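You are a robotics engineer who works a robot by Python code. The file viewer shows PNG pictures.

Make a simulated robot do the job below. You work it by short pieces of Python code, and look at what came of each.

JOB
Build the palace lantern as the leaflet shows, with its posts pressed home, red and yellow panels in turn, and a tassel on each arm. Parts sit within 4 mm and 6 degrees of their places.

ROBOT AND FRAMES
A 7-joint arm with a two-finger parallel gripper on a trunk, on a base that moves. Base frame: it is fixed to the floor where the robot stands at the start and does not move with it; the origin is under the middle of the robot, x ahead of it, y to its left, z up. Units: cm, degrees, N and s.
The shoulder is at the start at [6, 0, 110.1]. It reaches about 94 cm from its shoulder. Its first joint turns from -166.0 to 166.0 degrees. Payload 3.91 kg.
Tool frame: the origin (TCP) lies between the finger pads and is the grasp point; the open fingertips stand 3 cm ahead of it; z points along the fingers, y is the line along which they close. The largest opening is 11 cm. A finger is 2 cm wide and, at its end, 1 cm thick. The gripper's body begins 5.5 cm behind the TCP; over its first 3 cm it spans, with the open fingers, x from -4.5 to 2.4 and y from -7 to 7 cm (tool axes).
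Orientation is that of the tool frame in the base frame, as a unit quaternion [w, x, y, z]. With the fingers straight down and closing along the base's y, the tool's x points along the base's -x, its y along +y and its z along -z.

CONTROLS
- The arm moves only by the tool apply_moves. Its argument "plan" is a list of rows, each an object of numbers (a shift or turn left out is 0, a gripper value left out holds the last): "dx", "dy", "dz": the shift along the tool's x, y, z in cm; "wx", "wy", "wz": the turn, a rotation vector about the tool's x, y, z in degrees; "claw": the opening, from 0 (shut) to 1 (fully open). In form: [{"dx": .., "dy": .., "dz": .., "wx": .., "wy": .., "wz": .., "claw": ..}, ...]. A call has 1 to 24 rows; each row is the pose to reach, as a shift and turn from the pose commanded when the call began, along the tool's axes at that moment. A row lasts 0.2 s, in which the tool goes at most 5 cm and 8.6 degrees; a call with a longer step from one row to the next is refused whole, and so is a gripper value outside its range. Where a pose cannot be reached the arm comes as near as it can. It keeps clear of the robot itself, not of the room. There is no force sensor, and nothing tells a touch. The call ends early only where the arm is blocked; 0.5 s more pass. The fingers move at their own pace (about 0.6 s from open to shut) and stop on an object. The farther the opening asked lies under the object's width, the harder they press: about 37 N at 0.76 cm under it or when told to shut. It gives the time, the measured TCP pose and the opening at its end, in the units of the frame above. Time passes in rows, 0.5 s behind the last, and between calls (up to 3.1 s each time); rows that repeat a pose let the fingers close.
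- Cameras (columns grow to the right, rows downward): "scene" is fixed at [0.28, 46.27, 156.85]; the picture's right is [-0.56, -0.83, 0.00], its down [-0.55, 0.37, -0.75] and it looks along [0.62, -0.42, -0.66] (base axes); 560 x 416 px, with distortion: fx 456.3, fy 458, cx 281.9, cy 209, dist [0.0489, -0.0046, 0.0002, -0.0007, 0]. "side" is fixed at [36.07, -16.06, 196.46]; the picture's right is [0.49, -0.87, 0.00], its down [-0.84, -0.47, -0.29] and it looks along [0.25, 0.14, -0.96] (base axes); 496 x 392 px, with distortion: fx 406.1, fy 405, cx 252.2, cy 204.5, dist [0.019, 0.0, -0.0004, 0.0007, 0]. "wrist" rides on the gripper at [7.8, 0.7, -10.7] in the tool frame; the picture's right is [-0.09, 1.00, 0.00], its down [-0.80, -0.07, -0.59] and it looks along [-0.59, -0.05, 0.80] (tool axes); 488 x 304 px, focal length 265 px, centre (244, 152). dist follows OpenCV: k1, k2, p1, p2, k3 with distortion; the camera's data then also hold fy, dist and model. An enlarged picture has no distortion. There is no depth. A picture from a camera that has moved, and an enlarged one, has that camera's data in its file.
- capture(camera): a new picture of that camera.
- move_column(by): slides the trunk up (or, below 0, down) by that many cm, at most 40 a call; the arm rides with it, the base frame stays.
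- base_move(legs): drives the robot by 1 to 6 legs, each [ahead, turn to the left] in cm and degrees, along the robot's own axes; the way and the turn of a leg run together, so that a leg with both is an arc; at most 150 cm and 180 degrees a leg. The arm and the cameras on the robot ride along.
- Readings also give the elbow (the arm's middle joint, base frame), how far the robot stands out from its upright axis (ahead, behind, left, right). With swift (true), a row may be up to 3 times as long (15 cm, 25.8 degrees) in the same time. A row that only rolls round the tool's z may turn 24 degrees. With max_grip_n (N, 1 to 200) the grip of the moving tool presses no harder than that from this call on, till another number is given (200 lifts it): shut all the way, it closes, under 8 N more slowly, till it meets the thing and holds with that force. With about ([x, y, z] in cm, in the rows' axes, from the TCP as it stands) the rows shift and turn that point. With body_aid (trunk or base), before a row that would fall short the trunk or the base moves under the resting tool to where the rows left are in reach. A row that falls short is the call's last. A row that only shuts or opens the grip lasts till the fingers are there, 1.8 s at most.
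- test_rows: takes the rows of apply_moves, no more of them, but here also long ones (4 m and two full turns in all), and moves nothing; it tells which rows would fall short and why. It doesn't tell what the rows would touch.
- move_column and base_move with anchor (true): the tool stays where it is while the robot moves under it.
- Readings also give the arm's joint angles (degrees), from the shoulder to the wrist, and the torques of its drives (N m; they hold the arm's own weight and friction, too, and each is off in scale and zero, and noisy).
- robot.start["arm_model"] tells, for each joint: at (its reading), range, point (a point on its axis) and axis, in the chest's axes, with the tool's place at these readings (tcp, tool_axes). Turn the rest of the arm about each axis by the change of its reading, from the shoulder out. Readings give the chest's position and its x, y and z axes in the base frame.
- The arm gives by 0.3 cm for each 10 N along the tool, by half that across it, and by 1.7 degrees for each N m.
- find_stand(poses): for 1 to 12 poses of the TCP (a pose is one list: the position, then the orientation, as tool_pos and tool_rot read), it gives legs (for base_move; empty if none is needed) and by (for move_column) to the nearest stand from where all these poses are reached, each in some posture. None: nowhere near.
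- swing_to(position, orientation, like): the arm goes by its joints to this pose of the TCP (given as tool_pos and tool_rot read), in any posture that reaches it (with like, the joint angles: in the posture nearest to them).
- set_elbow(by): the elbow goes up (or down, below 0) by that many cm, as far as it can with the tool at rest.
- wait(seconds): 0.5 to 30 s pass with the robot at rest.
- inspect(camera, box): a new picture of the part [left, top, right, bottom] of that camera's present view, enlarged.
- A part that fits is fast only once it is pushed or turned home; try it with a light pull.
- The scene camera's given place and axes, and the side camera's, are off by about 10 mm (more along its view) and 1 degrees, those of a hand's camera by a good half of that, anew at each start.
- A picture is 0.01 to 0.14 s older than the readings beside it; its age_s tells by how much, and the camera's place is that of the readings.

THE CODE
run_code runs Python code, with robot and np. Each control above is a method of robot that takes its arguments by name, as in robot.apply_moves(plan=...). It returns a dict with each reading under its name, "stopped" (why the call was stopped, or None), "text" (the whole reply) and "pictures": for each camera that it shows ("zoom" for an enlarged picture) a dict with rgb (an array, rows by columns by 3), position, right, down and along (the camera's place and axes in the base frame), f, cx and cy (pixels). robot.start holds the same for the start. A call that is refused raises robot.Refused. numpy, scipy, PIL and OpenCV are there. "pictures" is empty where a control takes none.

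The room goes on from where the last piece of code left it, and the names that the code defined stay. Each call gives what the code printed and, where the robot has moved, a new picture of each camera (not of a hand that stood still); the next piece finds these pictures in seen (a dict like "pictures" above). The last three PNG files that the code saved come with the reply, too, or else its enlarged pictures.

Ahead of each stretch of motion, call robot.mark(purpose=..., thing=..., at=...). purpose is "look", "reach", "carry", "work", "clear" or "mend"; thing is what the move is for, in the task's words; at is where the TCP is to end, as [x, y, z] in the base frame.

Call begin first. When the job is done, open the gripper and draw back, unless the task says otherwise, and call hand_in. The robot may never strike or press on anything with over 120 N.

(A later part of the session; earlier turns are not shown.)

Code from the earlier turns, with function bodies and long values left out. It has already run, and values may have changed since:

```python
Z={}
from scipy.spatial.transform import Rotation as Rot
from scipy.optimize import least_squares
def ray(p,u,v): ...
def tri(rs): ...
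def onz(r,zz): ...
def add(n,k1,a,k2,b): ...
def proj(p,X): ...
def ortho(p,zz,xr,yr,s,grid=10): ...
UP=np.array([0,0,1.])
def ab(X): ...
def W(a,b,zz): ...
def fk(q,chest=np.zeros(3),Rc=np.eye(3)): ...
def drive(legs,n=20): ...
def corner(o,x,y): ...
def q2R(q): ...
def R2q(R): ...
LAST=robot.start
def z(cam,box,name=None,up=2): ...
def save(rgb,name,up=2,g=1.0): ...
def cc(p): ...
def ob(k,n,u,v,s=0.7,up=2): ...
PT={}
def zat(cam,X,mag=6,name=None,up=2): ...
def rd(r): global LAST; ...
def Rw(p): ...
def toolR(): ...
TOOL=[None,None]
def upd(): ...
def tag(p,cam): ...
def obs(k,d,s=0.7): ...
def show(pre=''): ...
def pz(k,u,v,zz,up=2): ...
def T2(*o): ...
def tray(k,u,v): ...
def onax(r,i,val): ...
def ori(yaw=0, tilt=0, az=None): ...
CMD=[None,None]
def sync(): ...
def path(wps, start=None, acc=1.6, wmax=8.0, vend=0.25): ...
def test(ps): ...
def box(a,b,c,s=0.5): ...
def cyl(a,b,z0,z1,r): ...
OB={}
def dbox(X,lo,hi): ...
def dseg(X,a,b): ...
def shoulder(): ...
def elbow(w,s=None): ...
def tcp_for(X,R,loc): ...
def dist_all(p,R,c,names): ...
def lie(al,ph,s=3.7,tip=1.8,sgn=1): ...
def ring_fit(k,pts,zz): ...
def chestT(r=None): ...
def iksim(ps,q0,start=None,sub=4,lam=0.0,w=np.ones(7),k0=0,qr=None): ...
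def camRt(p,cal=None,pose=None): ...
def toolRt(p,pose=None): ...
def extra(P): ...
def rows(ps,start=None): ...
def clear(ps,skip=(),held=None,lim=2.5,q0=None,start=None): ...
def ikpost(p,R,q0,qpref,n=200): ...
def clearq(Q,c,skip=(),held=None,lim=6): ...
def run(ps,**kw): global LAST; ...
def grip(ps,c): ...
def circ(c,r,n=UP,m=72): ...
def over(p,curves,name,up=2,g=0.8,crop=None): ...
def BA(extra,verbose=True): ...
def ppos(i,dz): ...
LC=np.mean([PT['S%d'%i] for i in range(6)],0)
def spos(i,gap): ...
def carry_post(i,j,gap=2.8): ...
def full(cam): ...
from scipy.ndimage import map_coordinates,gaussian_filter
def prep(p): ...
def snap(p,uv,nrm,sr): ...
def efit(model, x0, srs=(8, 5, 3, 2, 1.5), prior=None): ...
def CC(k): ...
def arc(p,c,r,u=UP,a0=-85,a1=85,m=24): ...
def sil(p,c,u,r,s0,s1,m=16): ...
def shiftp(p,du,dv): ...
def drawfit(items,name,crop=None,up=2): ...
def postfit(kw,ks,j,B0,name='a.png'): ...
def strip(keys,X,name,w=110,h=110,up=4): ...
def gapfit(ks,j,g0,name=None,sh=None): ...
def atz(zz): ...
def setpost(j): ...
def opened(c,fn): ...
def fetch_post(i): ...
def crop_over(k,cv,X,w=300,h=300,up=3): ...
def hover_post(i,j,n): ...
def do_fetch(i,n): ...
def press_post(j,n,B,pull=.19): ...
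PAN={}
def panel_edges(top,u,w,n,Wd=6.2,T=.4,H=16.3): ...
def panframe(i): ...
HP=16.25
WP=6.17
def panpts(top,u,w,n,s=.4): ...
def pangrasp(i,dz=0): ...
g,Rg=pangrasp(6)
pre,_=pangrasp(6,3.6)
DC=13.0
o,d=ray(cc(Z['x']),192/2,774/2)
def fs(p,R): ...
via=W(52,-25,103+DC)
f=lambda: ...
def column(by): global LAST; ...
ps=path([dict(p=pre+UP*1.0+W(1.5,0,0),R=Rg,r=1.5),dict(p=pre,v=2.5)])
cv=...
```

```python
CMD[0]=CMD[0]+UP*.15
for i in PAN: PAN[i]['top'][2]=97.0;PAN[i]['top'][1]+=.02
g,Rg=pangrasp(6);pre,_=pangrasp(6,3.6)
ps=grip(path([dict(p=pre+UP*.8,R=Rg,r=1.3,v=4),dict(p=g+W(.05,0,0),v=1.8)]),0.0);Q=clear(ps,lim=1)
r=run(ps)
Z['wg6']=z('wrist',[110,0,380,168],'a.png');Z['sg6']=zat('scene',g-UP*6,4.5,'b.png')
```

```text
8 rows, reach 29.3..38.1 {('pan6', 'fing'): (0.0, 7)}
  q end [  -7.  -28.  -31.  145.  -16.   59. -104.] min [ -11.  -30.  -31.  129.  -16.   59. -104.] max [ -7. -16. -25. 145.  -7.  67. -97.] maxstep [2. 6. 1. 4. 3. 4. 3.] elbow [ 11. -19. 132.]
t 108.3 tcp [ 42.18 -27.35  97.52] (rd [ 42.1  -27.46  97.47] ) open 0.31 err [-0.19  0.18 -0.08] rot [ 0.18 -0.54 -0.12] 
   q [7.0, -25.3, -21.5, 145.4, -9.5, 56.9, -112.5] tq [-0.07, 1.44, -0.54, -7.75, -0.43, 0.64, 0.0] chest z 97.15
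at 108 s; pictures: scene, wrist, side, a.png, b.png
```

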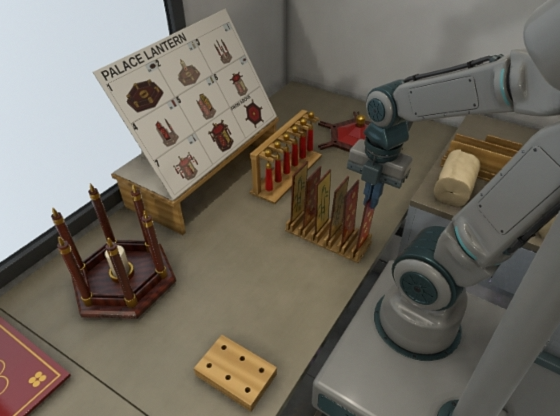

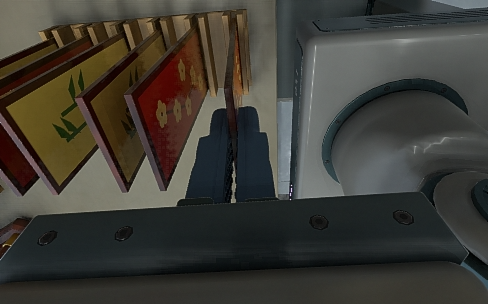

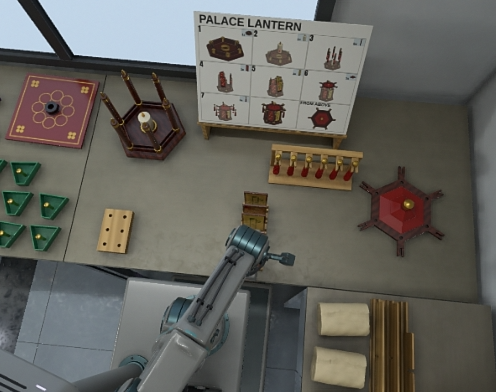

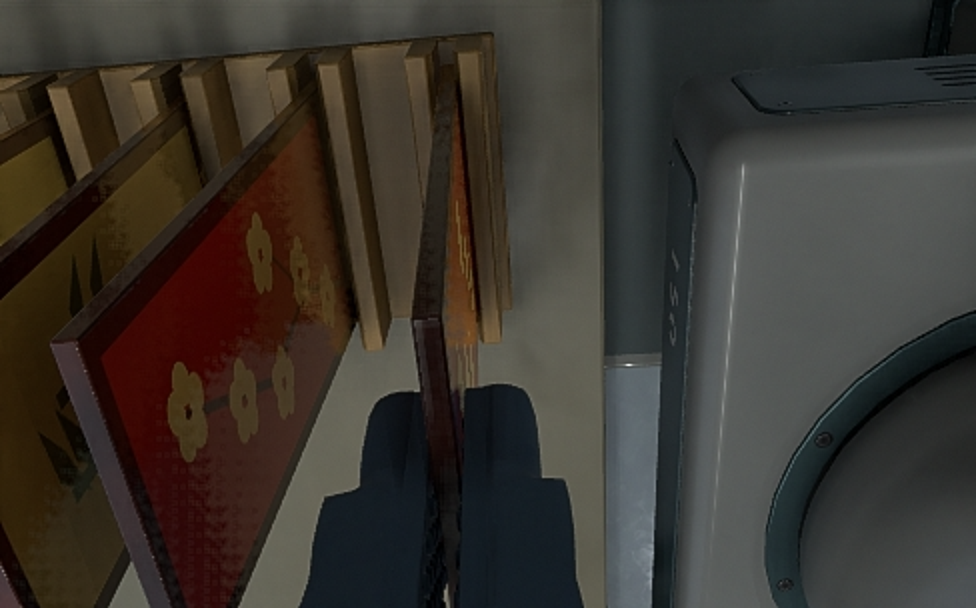

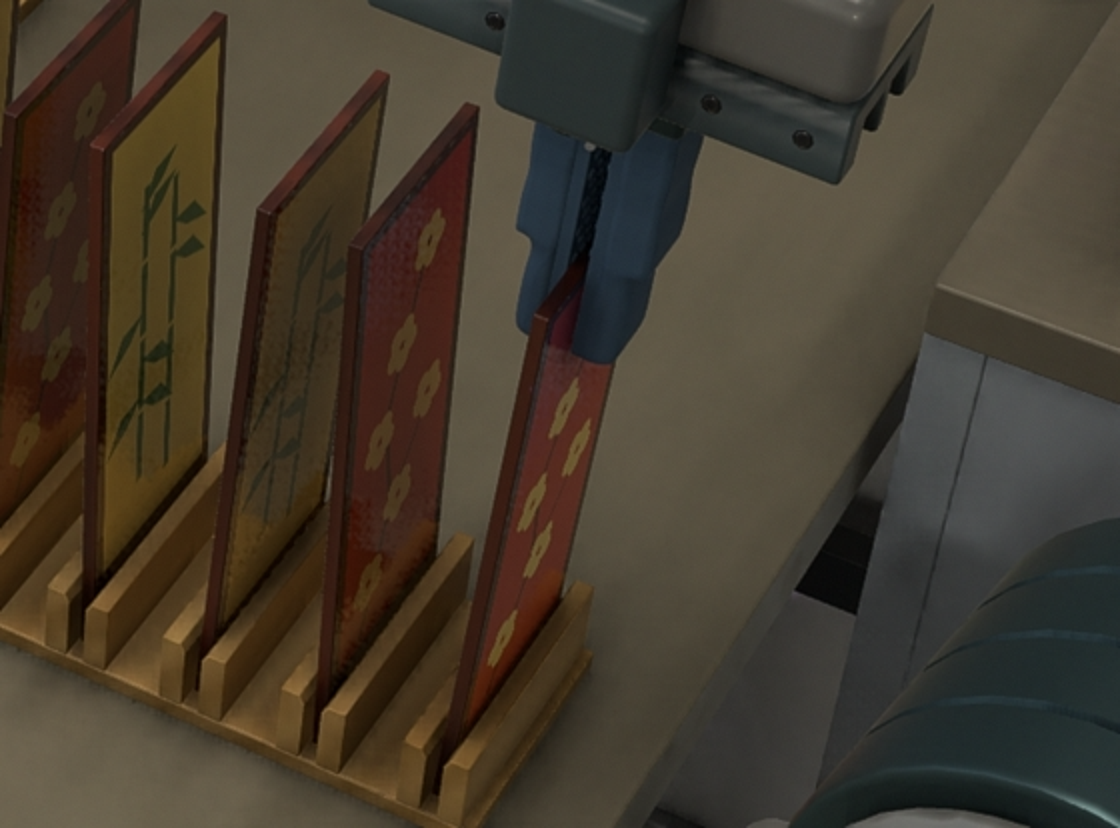

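```python
SL={0:(0,5),60:(5,4),120:(4,3),180:(3,2),240:(2,1),300:(1,0)}
YAW={0:90,180:90,60:150,240:150,120:30,300:30}
def slot(th):
    a,b=PT['S%d'%SL[th][0]],PT['S%d'%SL[th][1]];c=(a+b)/2;c[2]=LC[2];w=b-a;w[2]=0;w/=np.linalg.norm(w)
    R=ori(YAW[th]);x=w*np.sign(w@R[:,0]);return c,np.c_[x,np.cross(-UP,x),-UP]
BOT=HP+.6
heldQ=[(np.array([x,0,.8]),np.array([x,0,BOT-.2]),.25) for x in(-2.9,-1,1,2.9)]
def carry_panel(th,side=1.9,gap=.8,first=None):
    c,R=slot(th);stop=c+R[:,1]*side+UP*(gap+BOT);p=ab(CMD[0]);wp=list(first or [])
    if th in(0,60,300):
        ins=c+R[:,1]*3.4;hi=101.9+BOT
        wp+=[dict(p=W(p[0]+1,p[1]+.5,116.3),r=2.5,v=4.5),dict(p=W(66,-6,hi+.3),R=ori((90+YAW[th])/2),r=10,v=4.9),dict(p=np.r_[ins[:2],hi+.6],R=R,r=3,v=4.9),dict(p=np.r_[(c+R[:,1]*2.5)[:2],stop[2]+5],r=3,v=4),dict(p=stop,v=2.5)]
    else:
        out=c+R[:,1]*6.5
        wp+=[dict(p=W(p[0]+.5,p[1]+.5,115.3),r=2,v=4.5),dict(p=W(p[0]+6,p[1]+11,115),r=5,v=4.9),dict(p=np.r_[out[:2],stop[2]+4],R=R,r=5,v=4.9),dict(p=stop,v=2.5)]
    return path(wp,acc=1.3),stop,R
robot.mark(purpose='carry',thing='red panel 1',at=(slot(300)[0]+UP*(BOT-2)).tolist())
column(8.0);del OB['pan6']
ps,stop,Rs_=carry_panel(300);Q=clear(ps,held=heldQ,lim=2);test(ps)
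Z['wh6']=z('wrist',[145,0,345,125],'a.png')
```

```text
column None chest z 104.85 tcp [ 42.1  -27.35 105.53] moved [-0.08 -0.    8.02] err [-0.26  0.18 -0.07] [7.3, -25.3, -21.0, 145.0, -9.6, 57.8, -112.3]
21 rows, reach 30.2..70.2 {('L0', 'held'): (1.18, 20), ('L1', 'held'): (1.18, 20), ('base', 'held'): (1.01, 20)}
  q end [-12.  42.  10.  68.  -7.  71.  -9.] min [ -15.  -28.  -21.   46.   -9.   59. -112.] max [  7.  42.  13. 144.   1.  95.  -9.] maxstep [ 3.  9.  6. 14.  3.  7. 10.] elbow [ 53.  -9. 131.]
21 rows: every row is in reach
at 110 s; pictures: scene, wrist, side, a.png
```

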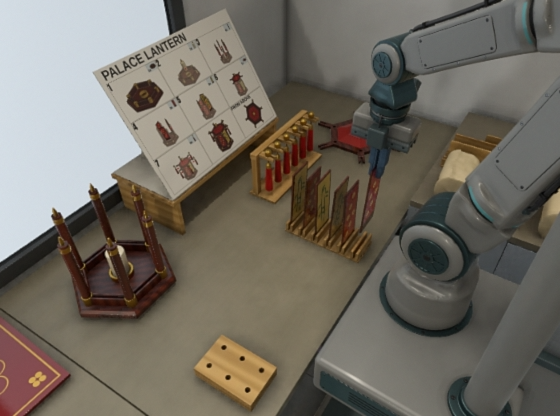

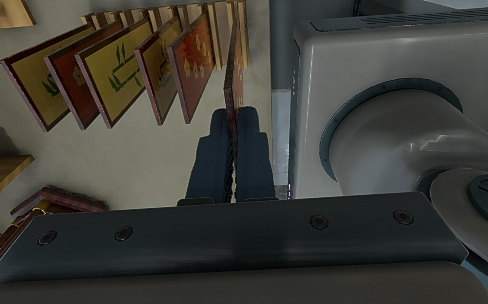

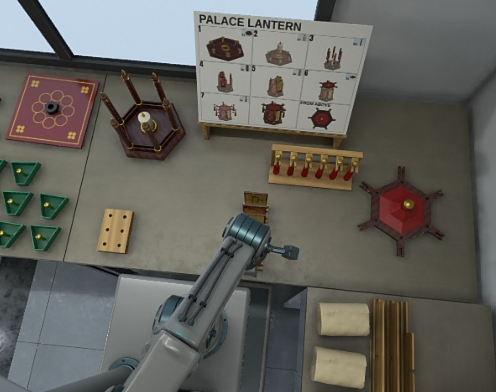

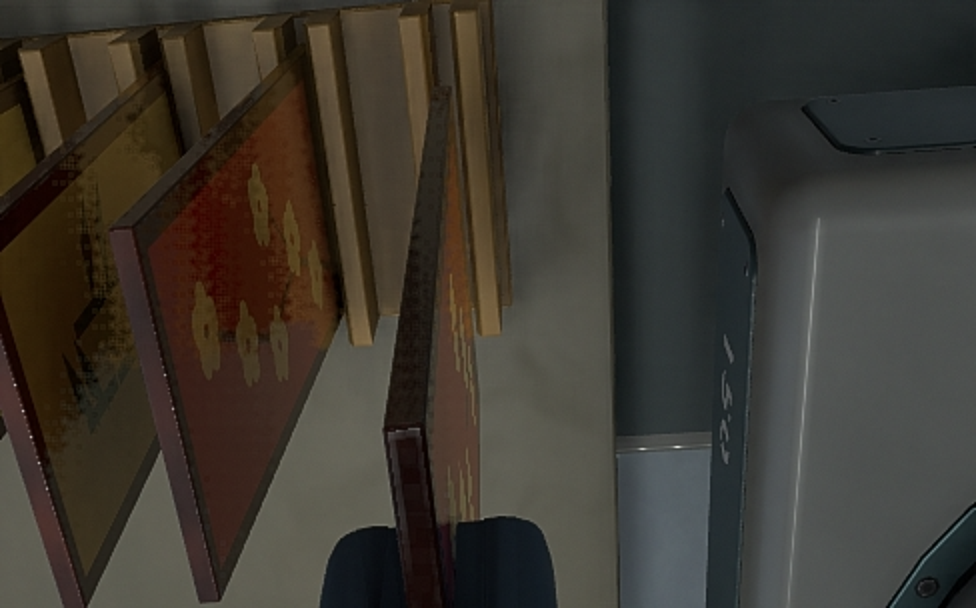

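```python
Z['sh6']=zat('scene',TOOL[0]-UP*8,5)
def pcurves(p,top,R,H=None,Wd=None,T=.4,m=14,hide=True):
    # R columns: x width, y normal, z down
    H=H or HP;Wd=Wd or WP;O=R.T@(p['position']-top);out=[]
    sx=np.sign(O[0]) if abs(O[0])>Wd/2 else 0;sy=np.sign(O[1]) if abs(O[1])>T/2 else 0
    L=lambda a,b,n=m: top+np.linspace(a,b,n)@R.T
    for x in(-1,1):
        for y in(-1,1):
            if (x==sx)!=(y==sy): out.append(L([x*Wd/2,y*T/2,.4 if p['cam']!='wrist' or x==sx else 9],[x*Wd/2,y*T/2,H-.4],22))
            elif x==sx and y==sy and p['cam']=='wrist': out.append(L([x*Wd/2,y*T/2,.4],[x*Wd/2,y*T/2,H-.4],22))
    if sy and p['cam']!='wrist': out.append(L([-Wd/2+.3,sy*T/2,H],[Wd/2-.3,sy*T/2,H],20))
    if sx: 
        out.append(L([sx*Wd/2,-.12,H],[sx*Wd/2,.12,H],6 if p['cam']=='wrist' else 3))
        if p['cam']=='wrist': out.append(L([sx*Wd/2,-.14,0],[sx*Wd/2,.14,0],8))
    if p['cam']!='wrist' and sy:
        for s in(-1,1): out.append(L([s*1.5,-sy*T/2,0],[s*2.9,-sy*T/2,0],6))
    return [(p,c) for c in out]
def ppose(x,tp,tR): return tp+tR@x[:3],tR@Rot.from_rotvec(np.radians(x[3:6])).as_matrix()
for uv,zz in(((403,427),.55),((441,86),16.8)): print(onax(tray('wh6',*uv),2,zz))
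pw,pc=CC('wh6'),CC('sh6');tp,tR=TOOL[0].copy(),TOOL[1].copy()
def m(x):
    top,R=ppose(x,tp,tR);return pcurves(pw,top,R,x[6],x[7])+pcurves(shiftp(pc,x[8],x[9]),top,R,x[6],x[7])
x,e=efit(m,[.15,0,.55,0,0,0,HP,WP,0,0],srs=(6,4,3,2,1.5),prior=lambda x:[x[1]*20,x[5],(x[6]-HP)*5,(x[7]-WP)*5,x[8]*.3,x[9]*.3,(x[2]-.55)*5])
print(x,e);drawfit(m(x),'a.png',(560,800))
```

```text
[3.261 0.001 0.55 ]
[ 3.393  0.004 16.8  ]
[ 0.111  0.004  0.62   0.076 -0.088 -0.149 16.346  6.185  3.325 -1.097] 0.1509845861807483
at 110 s; pictures: a.png
```

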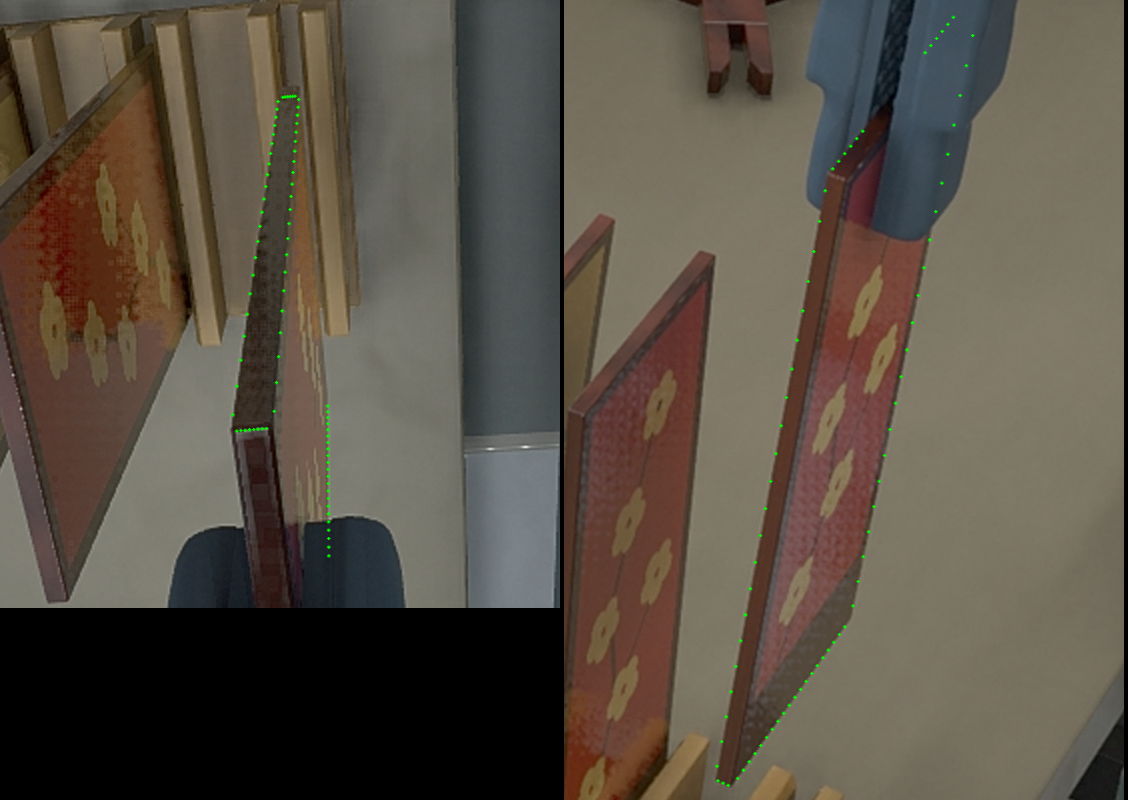

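```python
Z['wh6z']=z('wrist',[195,0,276,51]);save(Z['wh6z']['rgb'],'a.png',2,.6)
top,R=ppose(x,tp,tR);Z['sh6z']=zat('scene',top+R[:,2]*15,9);save(Z['sh6z']['rgb'],'b.png',2,.6)
```

```text
at 110 s; pictures: a.png, b.png
```

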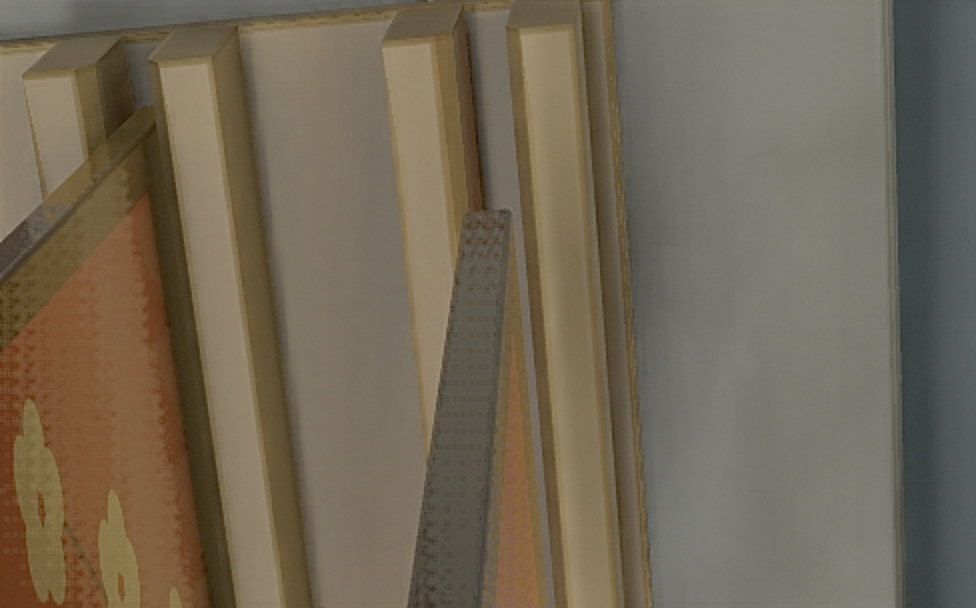

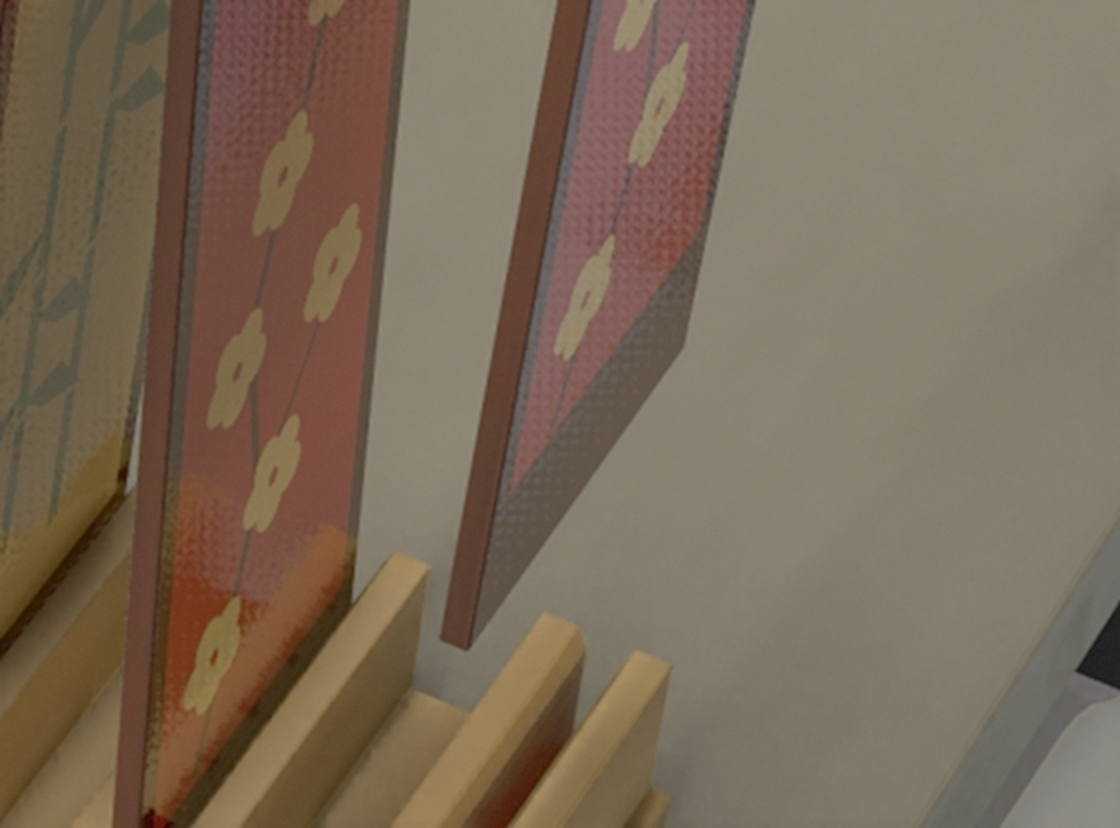

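```python
pz_=CC('wh6z')
def m(x):
    top,R=ppose(x,tp,tR);return pcurves(pw,top,R,x[6],x[7])+pcurves(pz_,top,R,x[6],x[7])+pcurves(shiftp(pc,x[8],x[9]),top,R,x[6],x[7])
x,e=efit(m,[.17,0,.6,0,0.42,0,16.3,WP,3.3,-1],srs=(3,2,1.5),prior=lambda x:[x[1]*20,x[5],(x[6]-HP)*5,(x[7]-WP)*5,x[8]*.3,x[9]*.3,(x[2]-.55)*5])
print(x,e);drawfit(m(x),'a.png',(420,800))
top,R=ppose(x,tp,tR);print('bottom in tool',tR.T@(top+R[:,2]*x[6]-tp))
```

```text
[ 0.168  0.015  0.598  0.019  0.476 -0.054 16.364  6.122  1.423  0.657] 0.11948648348115165
bottom in tool [ 0.304  0.01  16.961]
at 110 s; pictures: a.png
```

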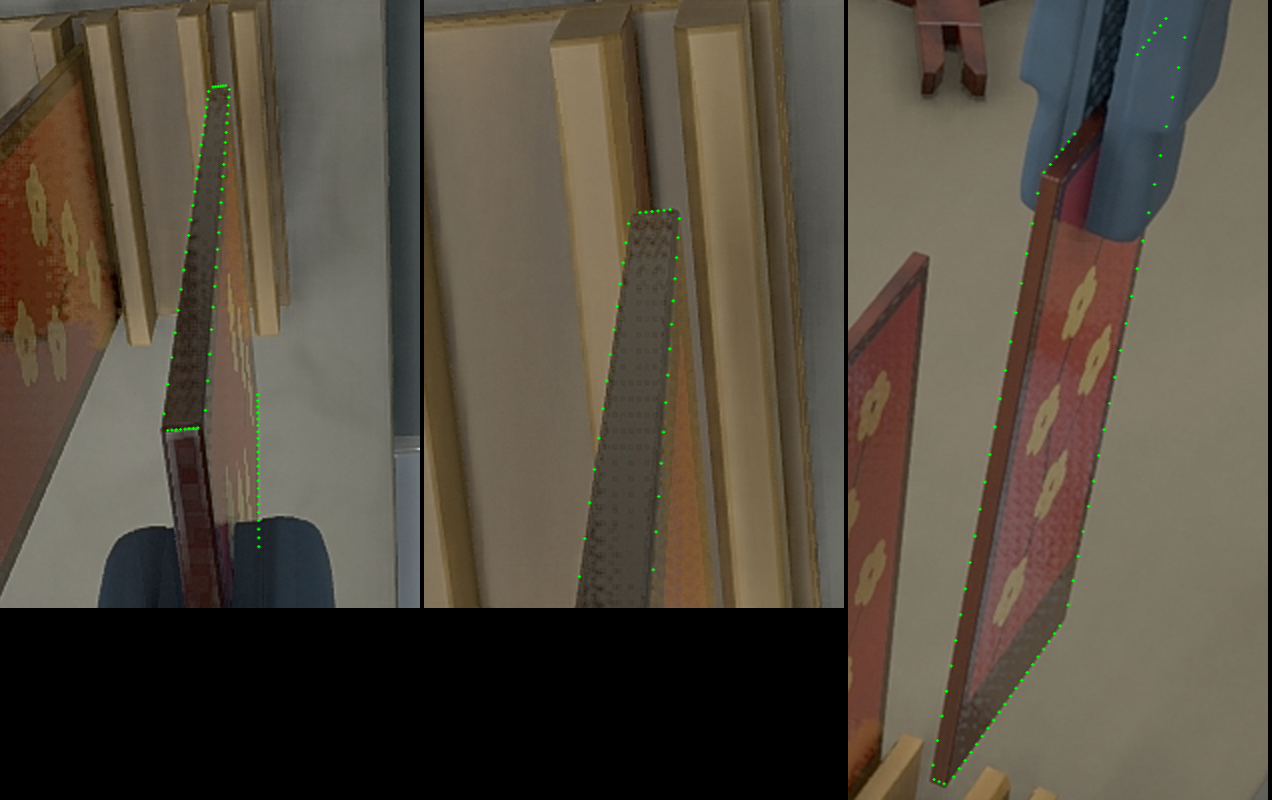

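```python
HP=16.35;WP=6.14;BOT=HP+.6
INH=np.array([.168,0.01,.6,0,.4,0])
def tool_for_panel(bot,R,inh):
    Ri=Rot.from_rotvec(np.radians(inh[3:6])).as_matrix();Rt=R@Ri.T
    return bot-Rt@(inh[:3]+Ri[:,2]*HP),Rt
RB=Rot.from_rotvec(np.radians(W(.1,0,.27))).as_matrix()
def carry_panel(th,inh,side=1.9,gap=.8,first=None):
    c,R0=slot(th);stop,R=tool_for_panel(c+R0[:,1]*side+UP*gap,R0,inh);R=RB@R;stop=stop+W(-.05,.05,0);p=ab(CMD[0]);wp=list(first or [])
    if first: p=ab(first[-1]['p'])
    if th in(0,60,300):
        ins=c+R0[:,1]*3.4;hi=101.9+BOT
        wp+=[dict(p=W(p[0]+.7,p[1]+.5,116.3),r=2.5,v=4.5),dict(p=W(66,-6,hi+.3),R=ori((90+YAW[th])/2),r=10,v=4.9),dict(p=np.r_[ins[:2],hi+.6],R=R,r=3,v=4.9),dict(p=np.r_[(c+R0[:,1]*2.5)[:2],stop[2]+5],r=3,v=4),dict(p=stop,v=2.5)]
    else:
        out=c+R0[:,1]*6.5
        wp+=[dict(p=W(p[0]+.5,p[1]+.5,115.3),r=2,v=4.5),dict(p=W(p[0]+6,p[1]+11,115),r=5,v=4.9),dict(p=np.r_[out[:2],stop[2]+4],R=R,r=5,v=4.9),dict(p=stop,v=2.5)]
    return path(wp,acc=1.3)
ps=carry_panel(300,INH);Q=clear(ps,held=heldQ,lim=2)
r=run(ps)
def look_slot(th):
    c,R=slot(th)
    Z['wa%d'%th]=z('wrist',[115,0,355,150]);Z['wb%d'%th]=z('wrist',[170,0,290,75]);Z['wc%d'%th]=z('wrist',[0,0,488,304])
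    Z['sa%d'%th]=zat('scene',c+R[:,1]+UP*2.5,6)
    save(Z['wa%d'%th]['rgb'],'a.png',2,.65);save(Z['wb%d'%th]['rgb'],'b.png',2,.65);save(Z['sa%d'%th]['rgb'],'c.png',2,.65)
look_slot(300)
```

```text
21 rows, reach 30.2..70.1 {('L0', 'held'): (1.14, 20), ('L1', 'held'): (1.33, 20), ('base', 'held'): (0.98, 20)}
  q end [-12.  42.  10.  68.  -7.  70.  -9.] min [ -14.  -29.  -21.   46.   -9.   59. -113.] max [  7.  42.  14. 144.   1.  94.  -9.] maxstep [ 3.  9.  6. 14.  3.  7. 10.] elbow [ 53.  -9. 131.]
t 114.8 tcp [ 84.72   2.73 102.21] (rd [ 84.74   2.75 102.24] ) open 0.31 err [-0.22  0.01 -0.11] rot [ 0.03 -0.03 -0.17] 
   q [-12.2, 41.4, 9.9, 69.1, -6.7, 69.7, -8.8] tq [-0.79, -23.02, -0.2, -9.09, 0.04, 0.18, 0.07] chest z 105.05
at 115 s; pictures: scene, wrist, side, a.png, b.png, c.png
```

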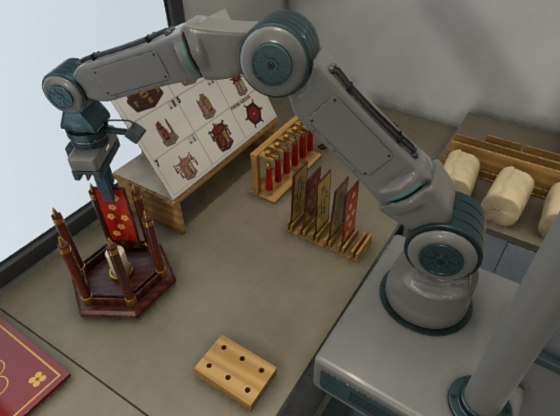

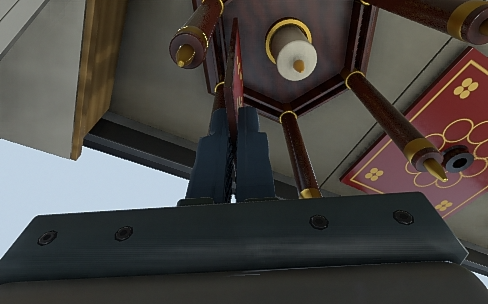

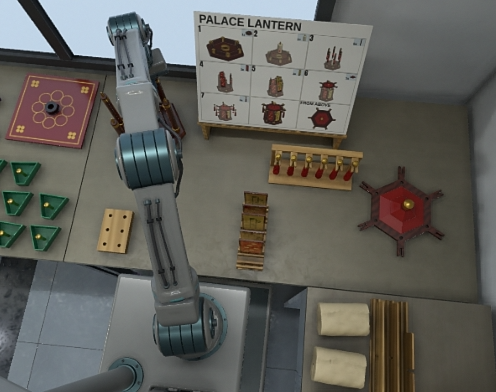

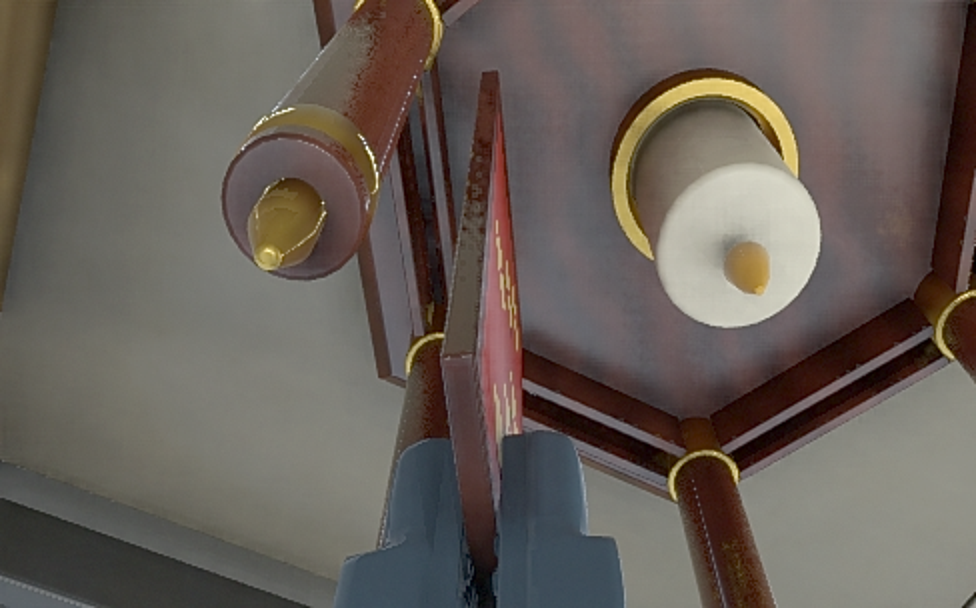

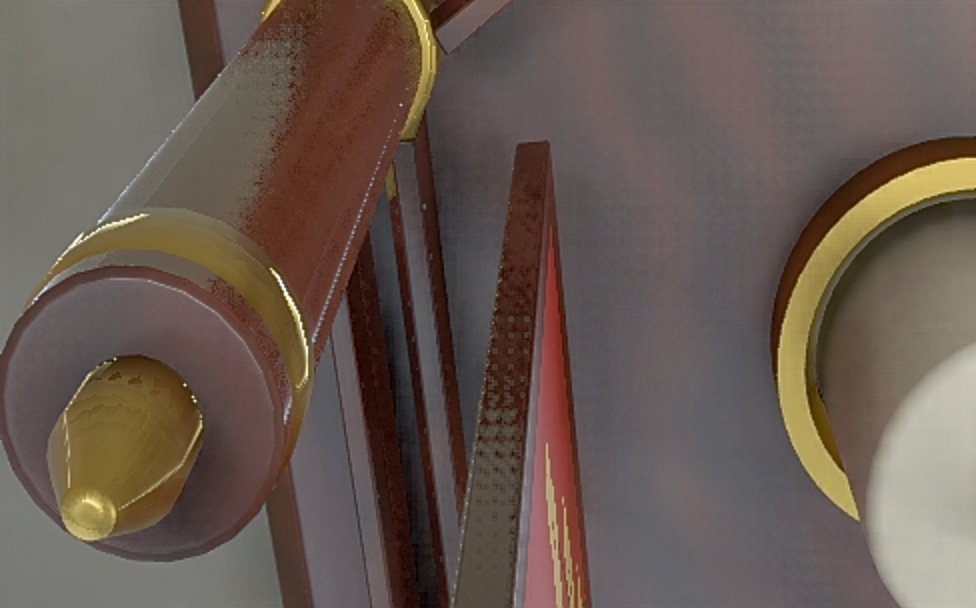

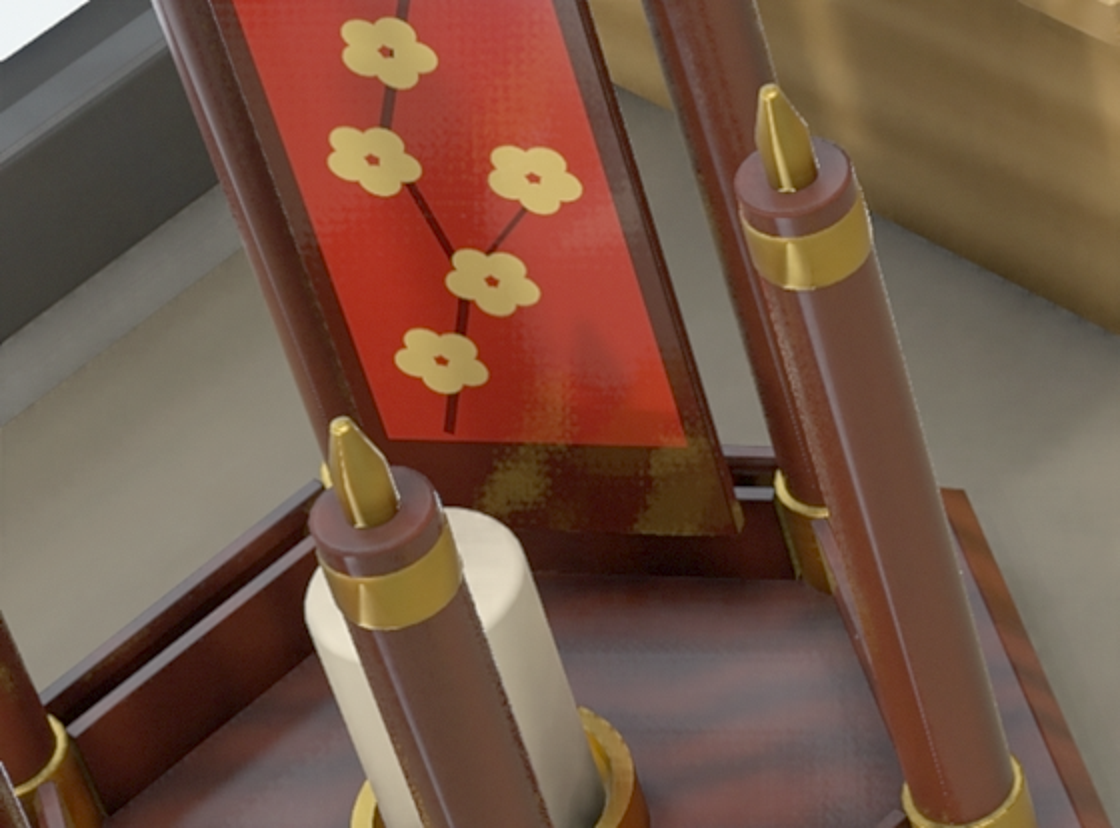

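```python
PLACED={}
def occluded(O,X,tool=None,inh=None,roof=None):
    D=O-X;L=np.linalg.norm(D,axis=1);D=D/L[:,None];t=np.r_[np.arange(.3,26,.15)]
    P=(X[:,None,:]+t[None,:,None]*D[:,None,:]);valid=t[None,:]<L[:,None]-1;P=P.reshape(-1,3);hit=np.zeros(len(P),bool)
    for j in range(6):
        S=PT['S%d'%j];r=np.linalg.norm(P[:,:2]-S[:2],axis=1);h=P[:,2]-S[2]
        hit|=(r<.97)&(h>0)&(h<14.45)|(r<.45)&(h>0)&(h<16.4)
    r=np.linalg.norm(P[:,:2]-LC[:2],axis=1);hit|=(r<1.9)&(P[:,2]<89.3)|(r<.55)&(P[:,2]<92)
    for top,R in PLACED.values():
        Y=(P-top)@R;hit|=(abs(Y[:,0])<3.15)&(abs(Y[:,1])<.3)&(Y[:,2]>-.1)&(Y[:,2]<HP)
    if tool is not None:
        Y=(P-tool[0])@tool[1];h=LAST['opening']/2
        hit|=(abs(Y[:,0])<1.3)&(abs(Y[:,1])<h+1.7)&(abs(Y[:,1])>h-.15)&(Y[:,2]<3.2)&(Y[:,2]>-6)
        hit|=(abs(Y[:,0])<2.6)&(abs(Y[:,1])<6.3)&(Y[:,2]<-5.3)&(Y[:,2]>-11)
        if inh is not None:
            top,R=ppose(inh,*tool);Y=(P-top)@R;hit|=(abs(Y[:,0])<3.2)&(abs(Y[:,1])<.3)&(Y[:,2]>-.1)&(Y[:,2]<HP+.1)
    if roof is not None: hit|=roof(P)
    return (hit.reshape(len(X),-1)&valid).any(1)
def runs(X,ok,mn=5):
    out=[];i=0
    while i<len(X):
        if ok[i]:
            k=i
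            while k<len(X) and ok[k]: k+=1
            if k-i>=mn+2: out.append(X[i+1:k-1])
            i=k
        else: i+=1
    return out
def inpic(p,X,m=4):
    uv=proj(p,X);h,w=p['rgb'].shape[:2];return (uv[:,0]>m)&(uv[:,0]<w-m)&(uv[:,1]>m)&(uv[:,1]<h-m)&((X-p['position'])@p['along']>1)
def lantern_curves(p,tool,inh=None):
    out=[]
    for c in [arc(p,PT['S%d'%j],1.04,UP,-180,180,60) for j in range(6)]+[arc(p,np.r_[LC[:2],83.77],2.43,UP,-180,180,70)]:
        out+=runs(c,inpic(p,c)&~occluded(p['position'],c,tool,inh))
    return out
def moved(p,e,tp):
    dR=Rot.from_rotvec(np.radians(e[3:6])).as_matrix();q=dict(p)
    q.update(position=tp+e[:3]+dR@(p['position']-tp),right=dR@p['right'],down=dR@p['down'],along=dR@p['along']);return q
def fit_tool(keys,inh=None,srs=(7,5,3,2,1.5)):
    P=[CC(k) for k in keys];tp,tR=Z[keys[0]]['tp'],Z[keys[0]]['tR'];cur=[lantern_curves(p,(tp,tR),inh) for p in P]
    m=lambda e:[(moved(p,e,tp),c) for p,cs in zip(P,cur) for c in cs]
    e,res=efit(m,np.zeros(6),srs=srs,prior=lambda e:np.r_[e[:3]/.1,e[3:]/.07])
    dR=Rot.from_rotvec(np.radians(e[3:6])).as_matrix()
    print('  tool fix',ab(e[:3]).round(2),e[3:].round(2),'res %.2f'%res,'n',sum(len(c) for p,c in m(e)))
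    return tp+e[:3],dR@tR,m(e),[moved(p,e,tp) for p in P]
def corner_search(p,tp,tR,inh):
    # in-plane place of the near edge's two ends, by a wide 1-D search
    out=[]
    for h in(0,HP):
        top,R=ppose(inh,tp,tR);xs=np.arange(-.6,.6,.01);im=prep(p[h>0]);v=[]
        for dx in xs:
            X=top+np.array([[WP/2+dx,y,h] for y in np.linspace(-.11,.11,5)])@R.T;uv=proj(p[h>0],X)
            v.append([map_coordinates(im[...,c],[uv[:,1]-.5,uv[:,0]-.5],order=1,mode='nearest').mean() for c in range(3)])
        v=np.array(v);g=np.linalg.norm(v[4:]-v[:-4],axis=1);k=g.argmax();out.append(xs[k+2])
        pk=[i for i in range(1,len(g)-1) if g[i]>=g[i-1] and g[i]>g[i+1] and g[i]>.5*g.max()]
        print('  end',h,[(round(xs[i+2],2),round(g[i],2)) for i in pk])
    return out
def measure_panel(th,inh,dx=None):
    tp,tR,items,P=fit_tool(['wa%d'%th,'wb%d'%th],inh)
    d0,d1=dx or corner_search(P,tp,tR,inh)
    x0=inh.copy();x0[0]+=d0;x0[4]+=np.degrees((d1-d0)/HP)
    def m(x):
        top,R=ppose(x,tp,tR);return [(p,c) for p in P for p,c in pcurves(p,top,R) if inpic(p,c).sum()>2]
    n0=len(m(x0))
    sel=[[inpic(p,c).sum()>2 for p,c in pcurves(p,*ppose(x0,tp,tR))] for p in P]
    def m(x):
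        top,R=ppose(x,tp,tR);return [pc for p,s in zip(P,sel) for pc,k in zip(pcurves(p,top,R),s) if k]
    x,e=efit(m,x0,srs=(2.5,2,1.5),prior=lambda x:[x[1]*20,x[5]*3,(x[2]-inh[2])*200])
    top,R=ppose(x,tp,tR);c,R0=slot(th);bot=top+R[:,2]*HP
    print('  in hand',x.round(3),'res %.2f'%e,'\n  foot in slot frame',(R0.T@(bot-c)).round(3),'rot',np.degrees(Rot.from_matrix(R0.T@R).as_rotvec()).round(2))
    drawfit(items+m(x),'a.png',(700,608))
    ps_=CC('sa%d'%th);E=panel_edges(top,-R[:,2],R[:,0],R[:,1],WP,.4,HP)
    over('sa%d'%th,E+[(circ(PT['S%d'%j],1.04),1) for j in SL[th]],'b.png',2,.65)
    return x,bot,R
INH,bot,Rb=measure_panel(300,INH)
```

```text
tool fix [0.21 0.58 0.18] [-2.29  0.   -0.79] res 0.34 n 151
  end 0 [(np.float64(0.01), np.float32(2.01))]
  end 16.35 [(np.float64(0.03), np.float32(3.98))]
  in hand [ 0.174 -0.006  0.6   -0.11   0.473  0.129] res 0.25 
  foot in slot frame [ 0.29   2.129 -0.89 ] rot [1.16 1.82 0.82]
at 115 s; pictures: a.png, b.png
```

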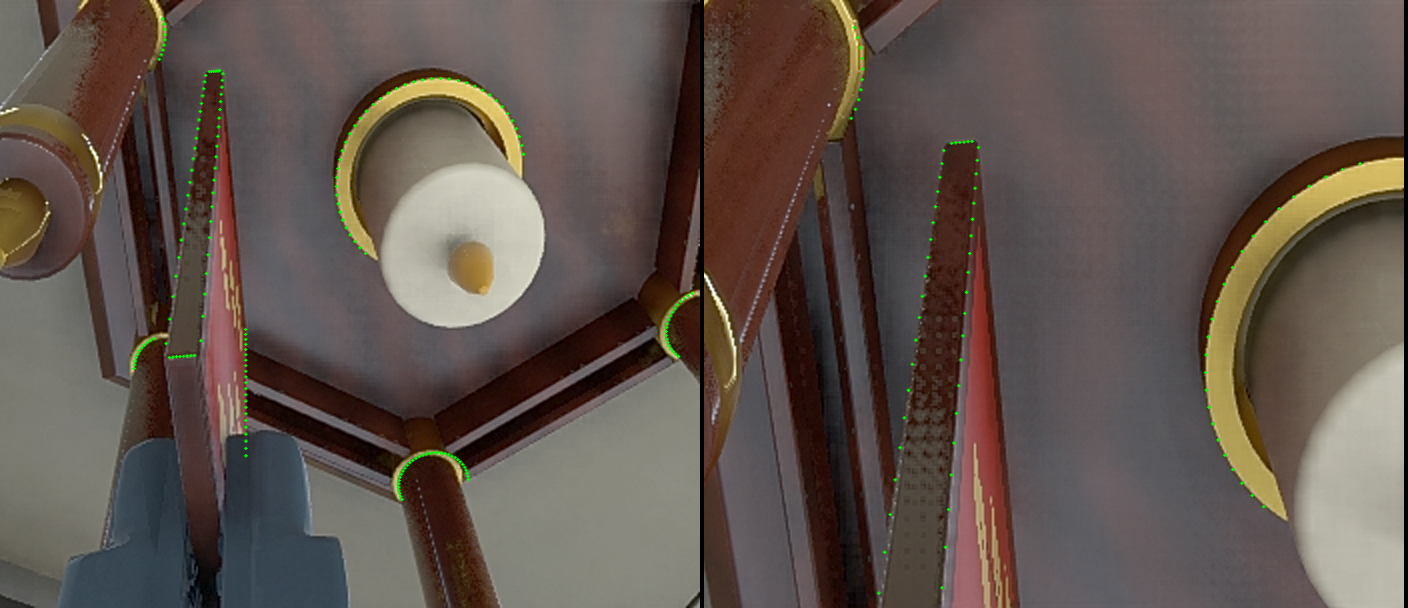

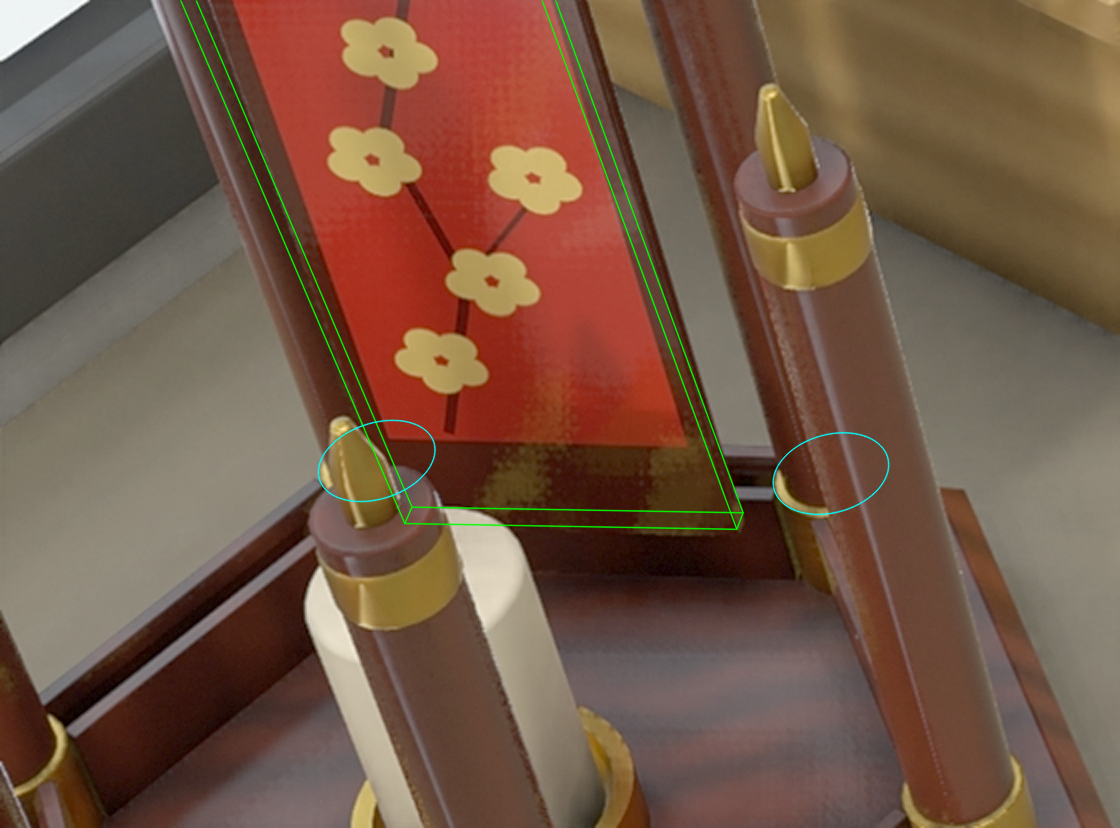

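```python
def snap(p,uv,nrm,sr,pol=None):
    im=prep(p);t=np.arange(-sr-1,sr+1.01,.25)
    P=uv[:,None,:]+t[None,:,None]*nrm[:,None,:];tg=np.c_[-nrm[:,1],nrm[:,0]];v=0
    for o in(-1,0,1):
        Q=P+o*tg[:,None,:]
        v=v+np.stack([map_coordinates(im[...,c],[Q[...,1]-.5,Q[...,0]-.5],order=1,mode='nearest') for c in range(3)],-1)/3
    dv=v[:,4:]-v[:,:-4];tt=t[2:-2]
    g=np.linalg.norm(dv,axis=-1) if pol is None else np.maximum(-(dv@pol[1])*pol[0][:,None],0)
    k=(g*np.exp(-.5*(tt/(sr*.9))**2)).argmax(1);k=np.clip(k,1,g.shape[1]-2);i=np.arange(len(k))
    a,b,c=g[i,k-1],g[i,k],g[i,k+1];dl=np.clip(.5*(a-c)/np.minimum(a-2*b+c,-1e-6),-1,1)
    h,w=im.shape[:2];ok=(uv[:,0]>3)&(uv[:,0]<w-3)&(uv[:,1]>3)&(uv[:,1]<h-3)
    return uv+(tt[k]+.25*dl)[:,None]*nrm,np.where(ok,np.clip(b/.8,0,1),0)
GOLD=np.array([.6,.9,-.2])
def efit(model,x0,srs=(8,5,3,2,1.5),prior=None):
    x=np.array(x0,float)
    for sr in srs:
        tg=[]
        for it in model(x):
            p,c=it[:2];uv=proj(p,c);t=np.gradient(uv,axis=0);t/=np.linalg.norm(t,axis=1)[:,None]+1e-9;n=np.c_[-t[:,1],t[:,0]];pol=None
            if len(it)>2: pol=(np.sign(((uv-proj(p,it[2]))*n).sum(1)),it[3] if len(it)>3 else GOLD)
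            q,w=snap(p,uv,n,sr,pol);tg.append((q,n,w))
        fs_=max(.5,sr/4)
        def res(x):
            r=np.concatenate([((proj(it[0],it[1])-q)*n).sum(1)*w for it,(q,n,w) in zip(model(x),tg)])
            r=np.sign(r)*fs_*np.sqrt(np.log1p((r/fs_)**2))
            return r if prior is None else np.r_[r,np.array(prior(x))]
        s=least_squares(res,x);x=s.x
    return x,float(np.median(abs(s.fun)))
_df=drawfit
def drawfit(items,*a,**k): _df([it[:2] for it in items],*a,**k)
def lantern_curves(p,tool,inh=None,roof=None):
    out=[]
    for C_,r_ in [(PT['S%d'%j],1.035) for j in range(6)]+[(np.r_[LC[:2],83.77],2.43)]:
        c=arc(p,C_,r_,UP,-180,180,60);out+=[(x,C_) for x in runs(c,inpic(p,c)&~occluded(p['position'],c,tool,inh,roof))]
    return out
def fit_tool(keys,inh=None,srs=(9,6,4,3,2,1.5)):
    P=[CC(k) for k in keys];tp,tR=Z[keys[0]]['tp'],Z[keys[0]]['tR'];cur=[lantern_curves(p,(tp,tR),inh) for p in P]
    m=lambda e:[(moved(p,e,tp),c,C_) for p,cs in zip(P,cur) for c,C_ in cs]
    e,res=efit(m,np.zeros(6),srs=srs,prior=lambda e:np.r_[e[:3]/.08,e[3:]/.04])
    dR=Rot.from_rotvec(np.radians(e[3:6])).as_matrix()
    print('  tool fix',ab(e[:3]).round(2),e[3:].round(2),'res %.2f'%res,'n',sum(len(it[1]) for it in m(e)))
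    return tp+e[:3],dR@tR,m(e),[moved(p,e,tp) for p in P]
INH,bot,Rb=measure_panel(300,np.array([.168,0.01,.6,0,.4,0]))
```

```text
tool fix [-0.03 -0.03  0.04] [-0.   -0.    0.04] res 0.27 n 142
  end 0 [(np.float64(0.01), np.float32(2.01))]
  end 16.35 [(np.float64(0.03), np.float32(3.98))]
  in hand [ 0.174 -0.005  0.6   -0.109  0.473  0.117] res 0.24 
  foot in slot frame [ 0.248  2.111 -0.73 ] rot [-0.2  -0.01 -0.02]
at 115 s; pictures: a.png, b.png
```

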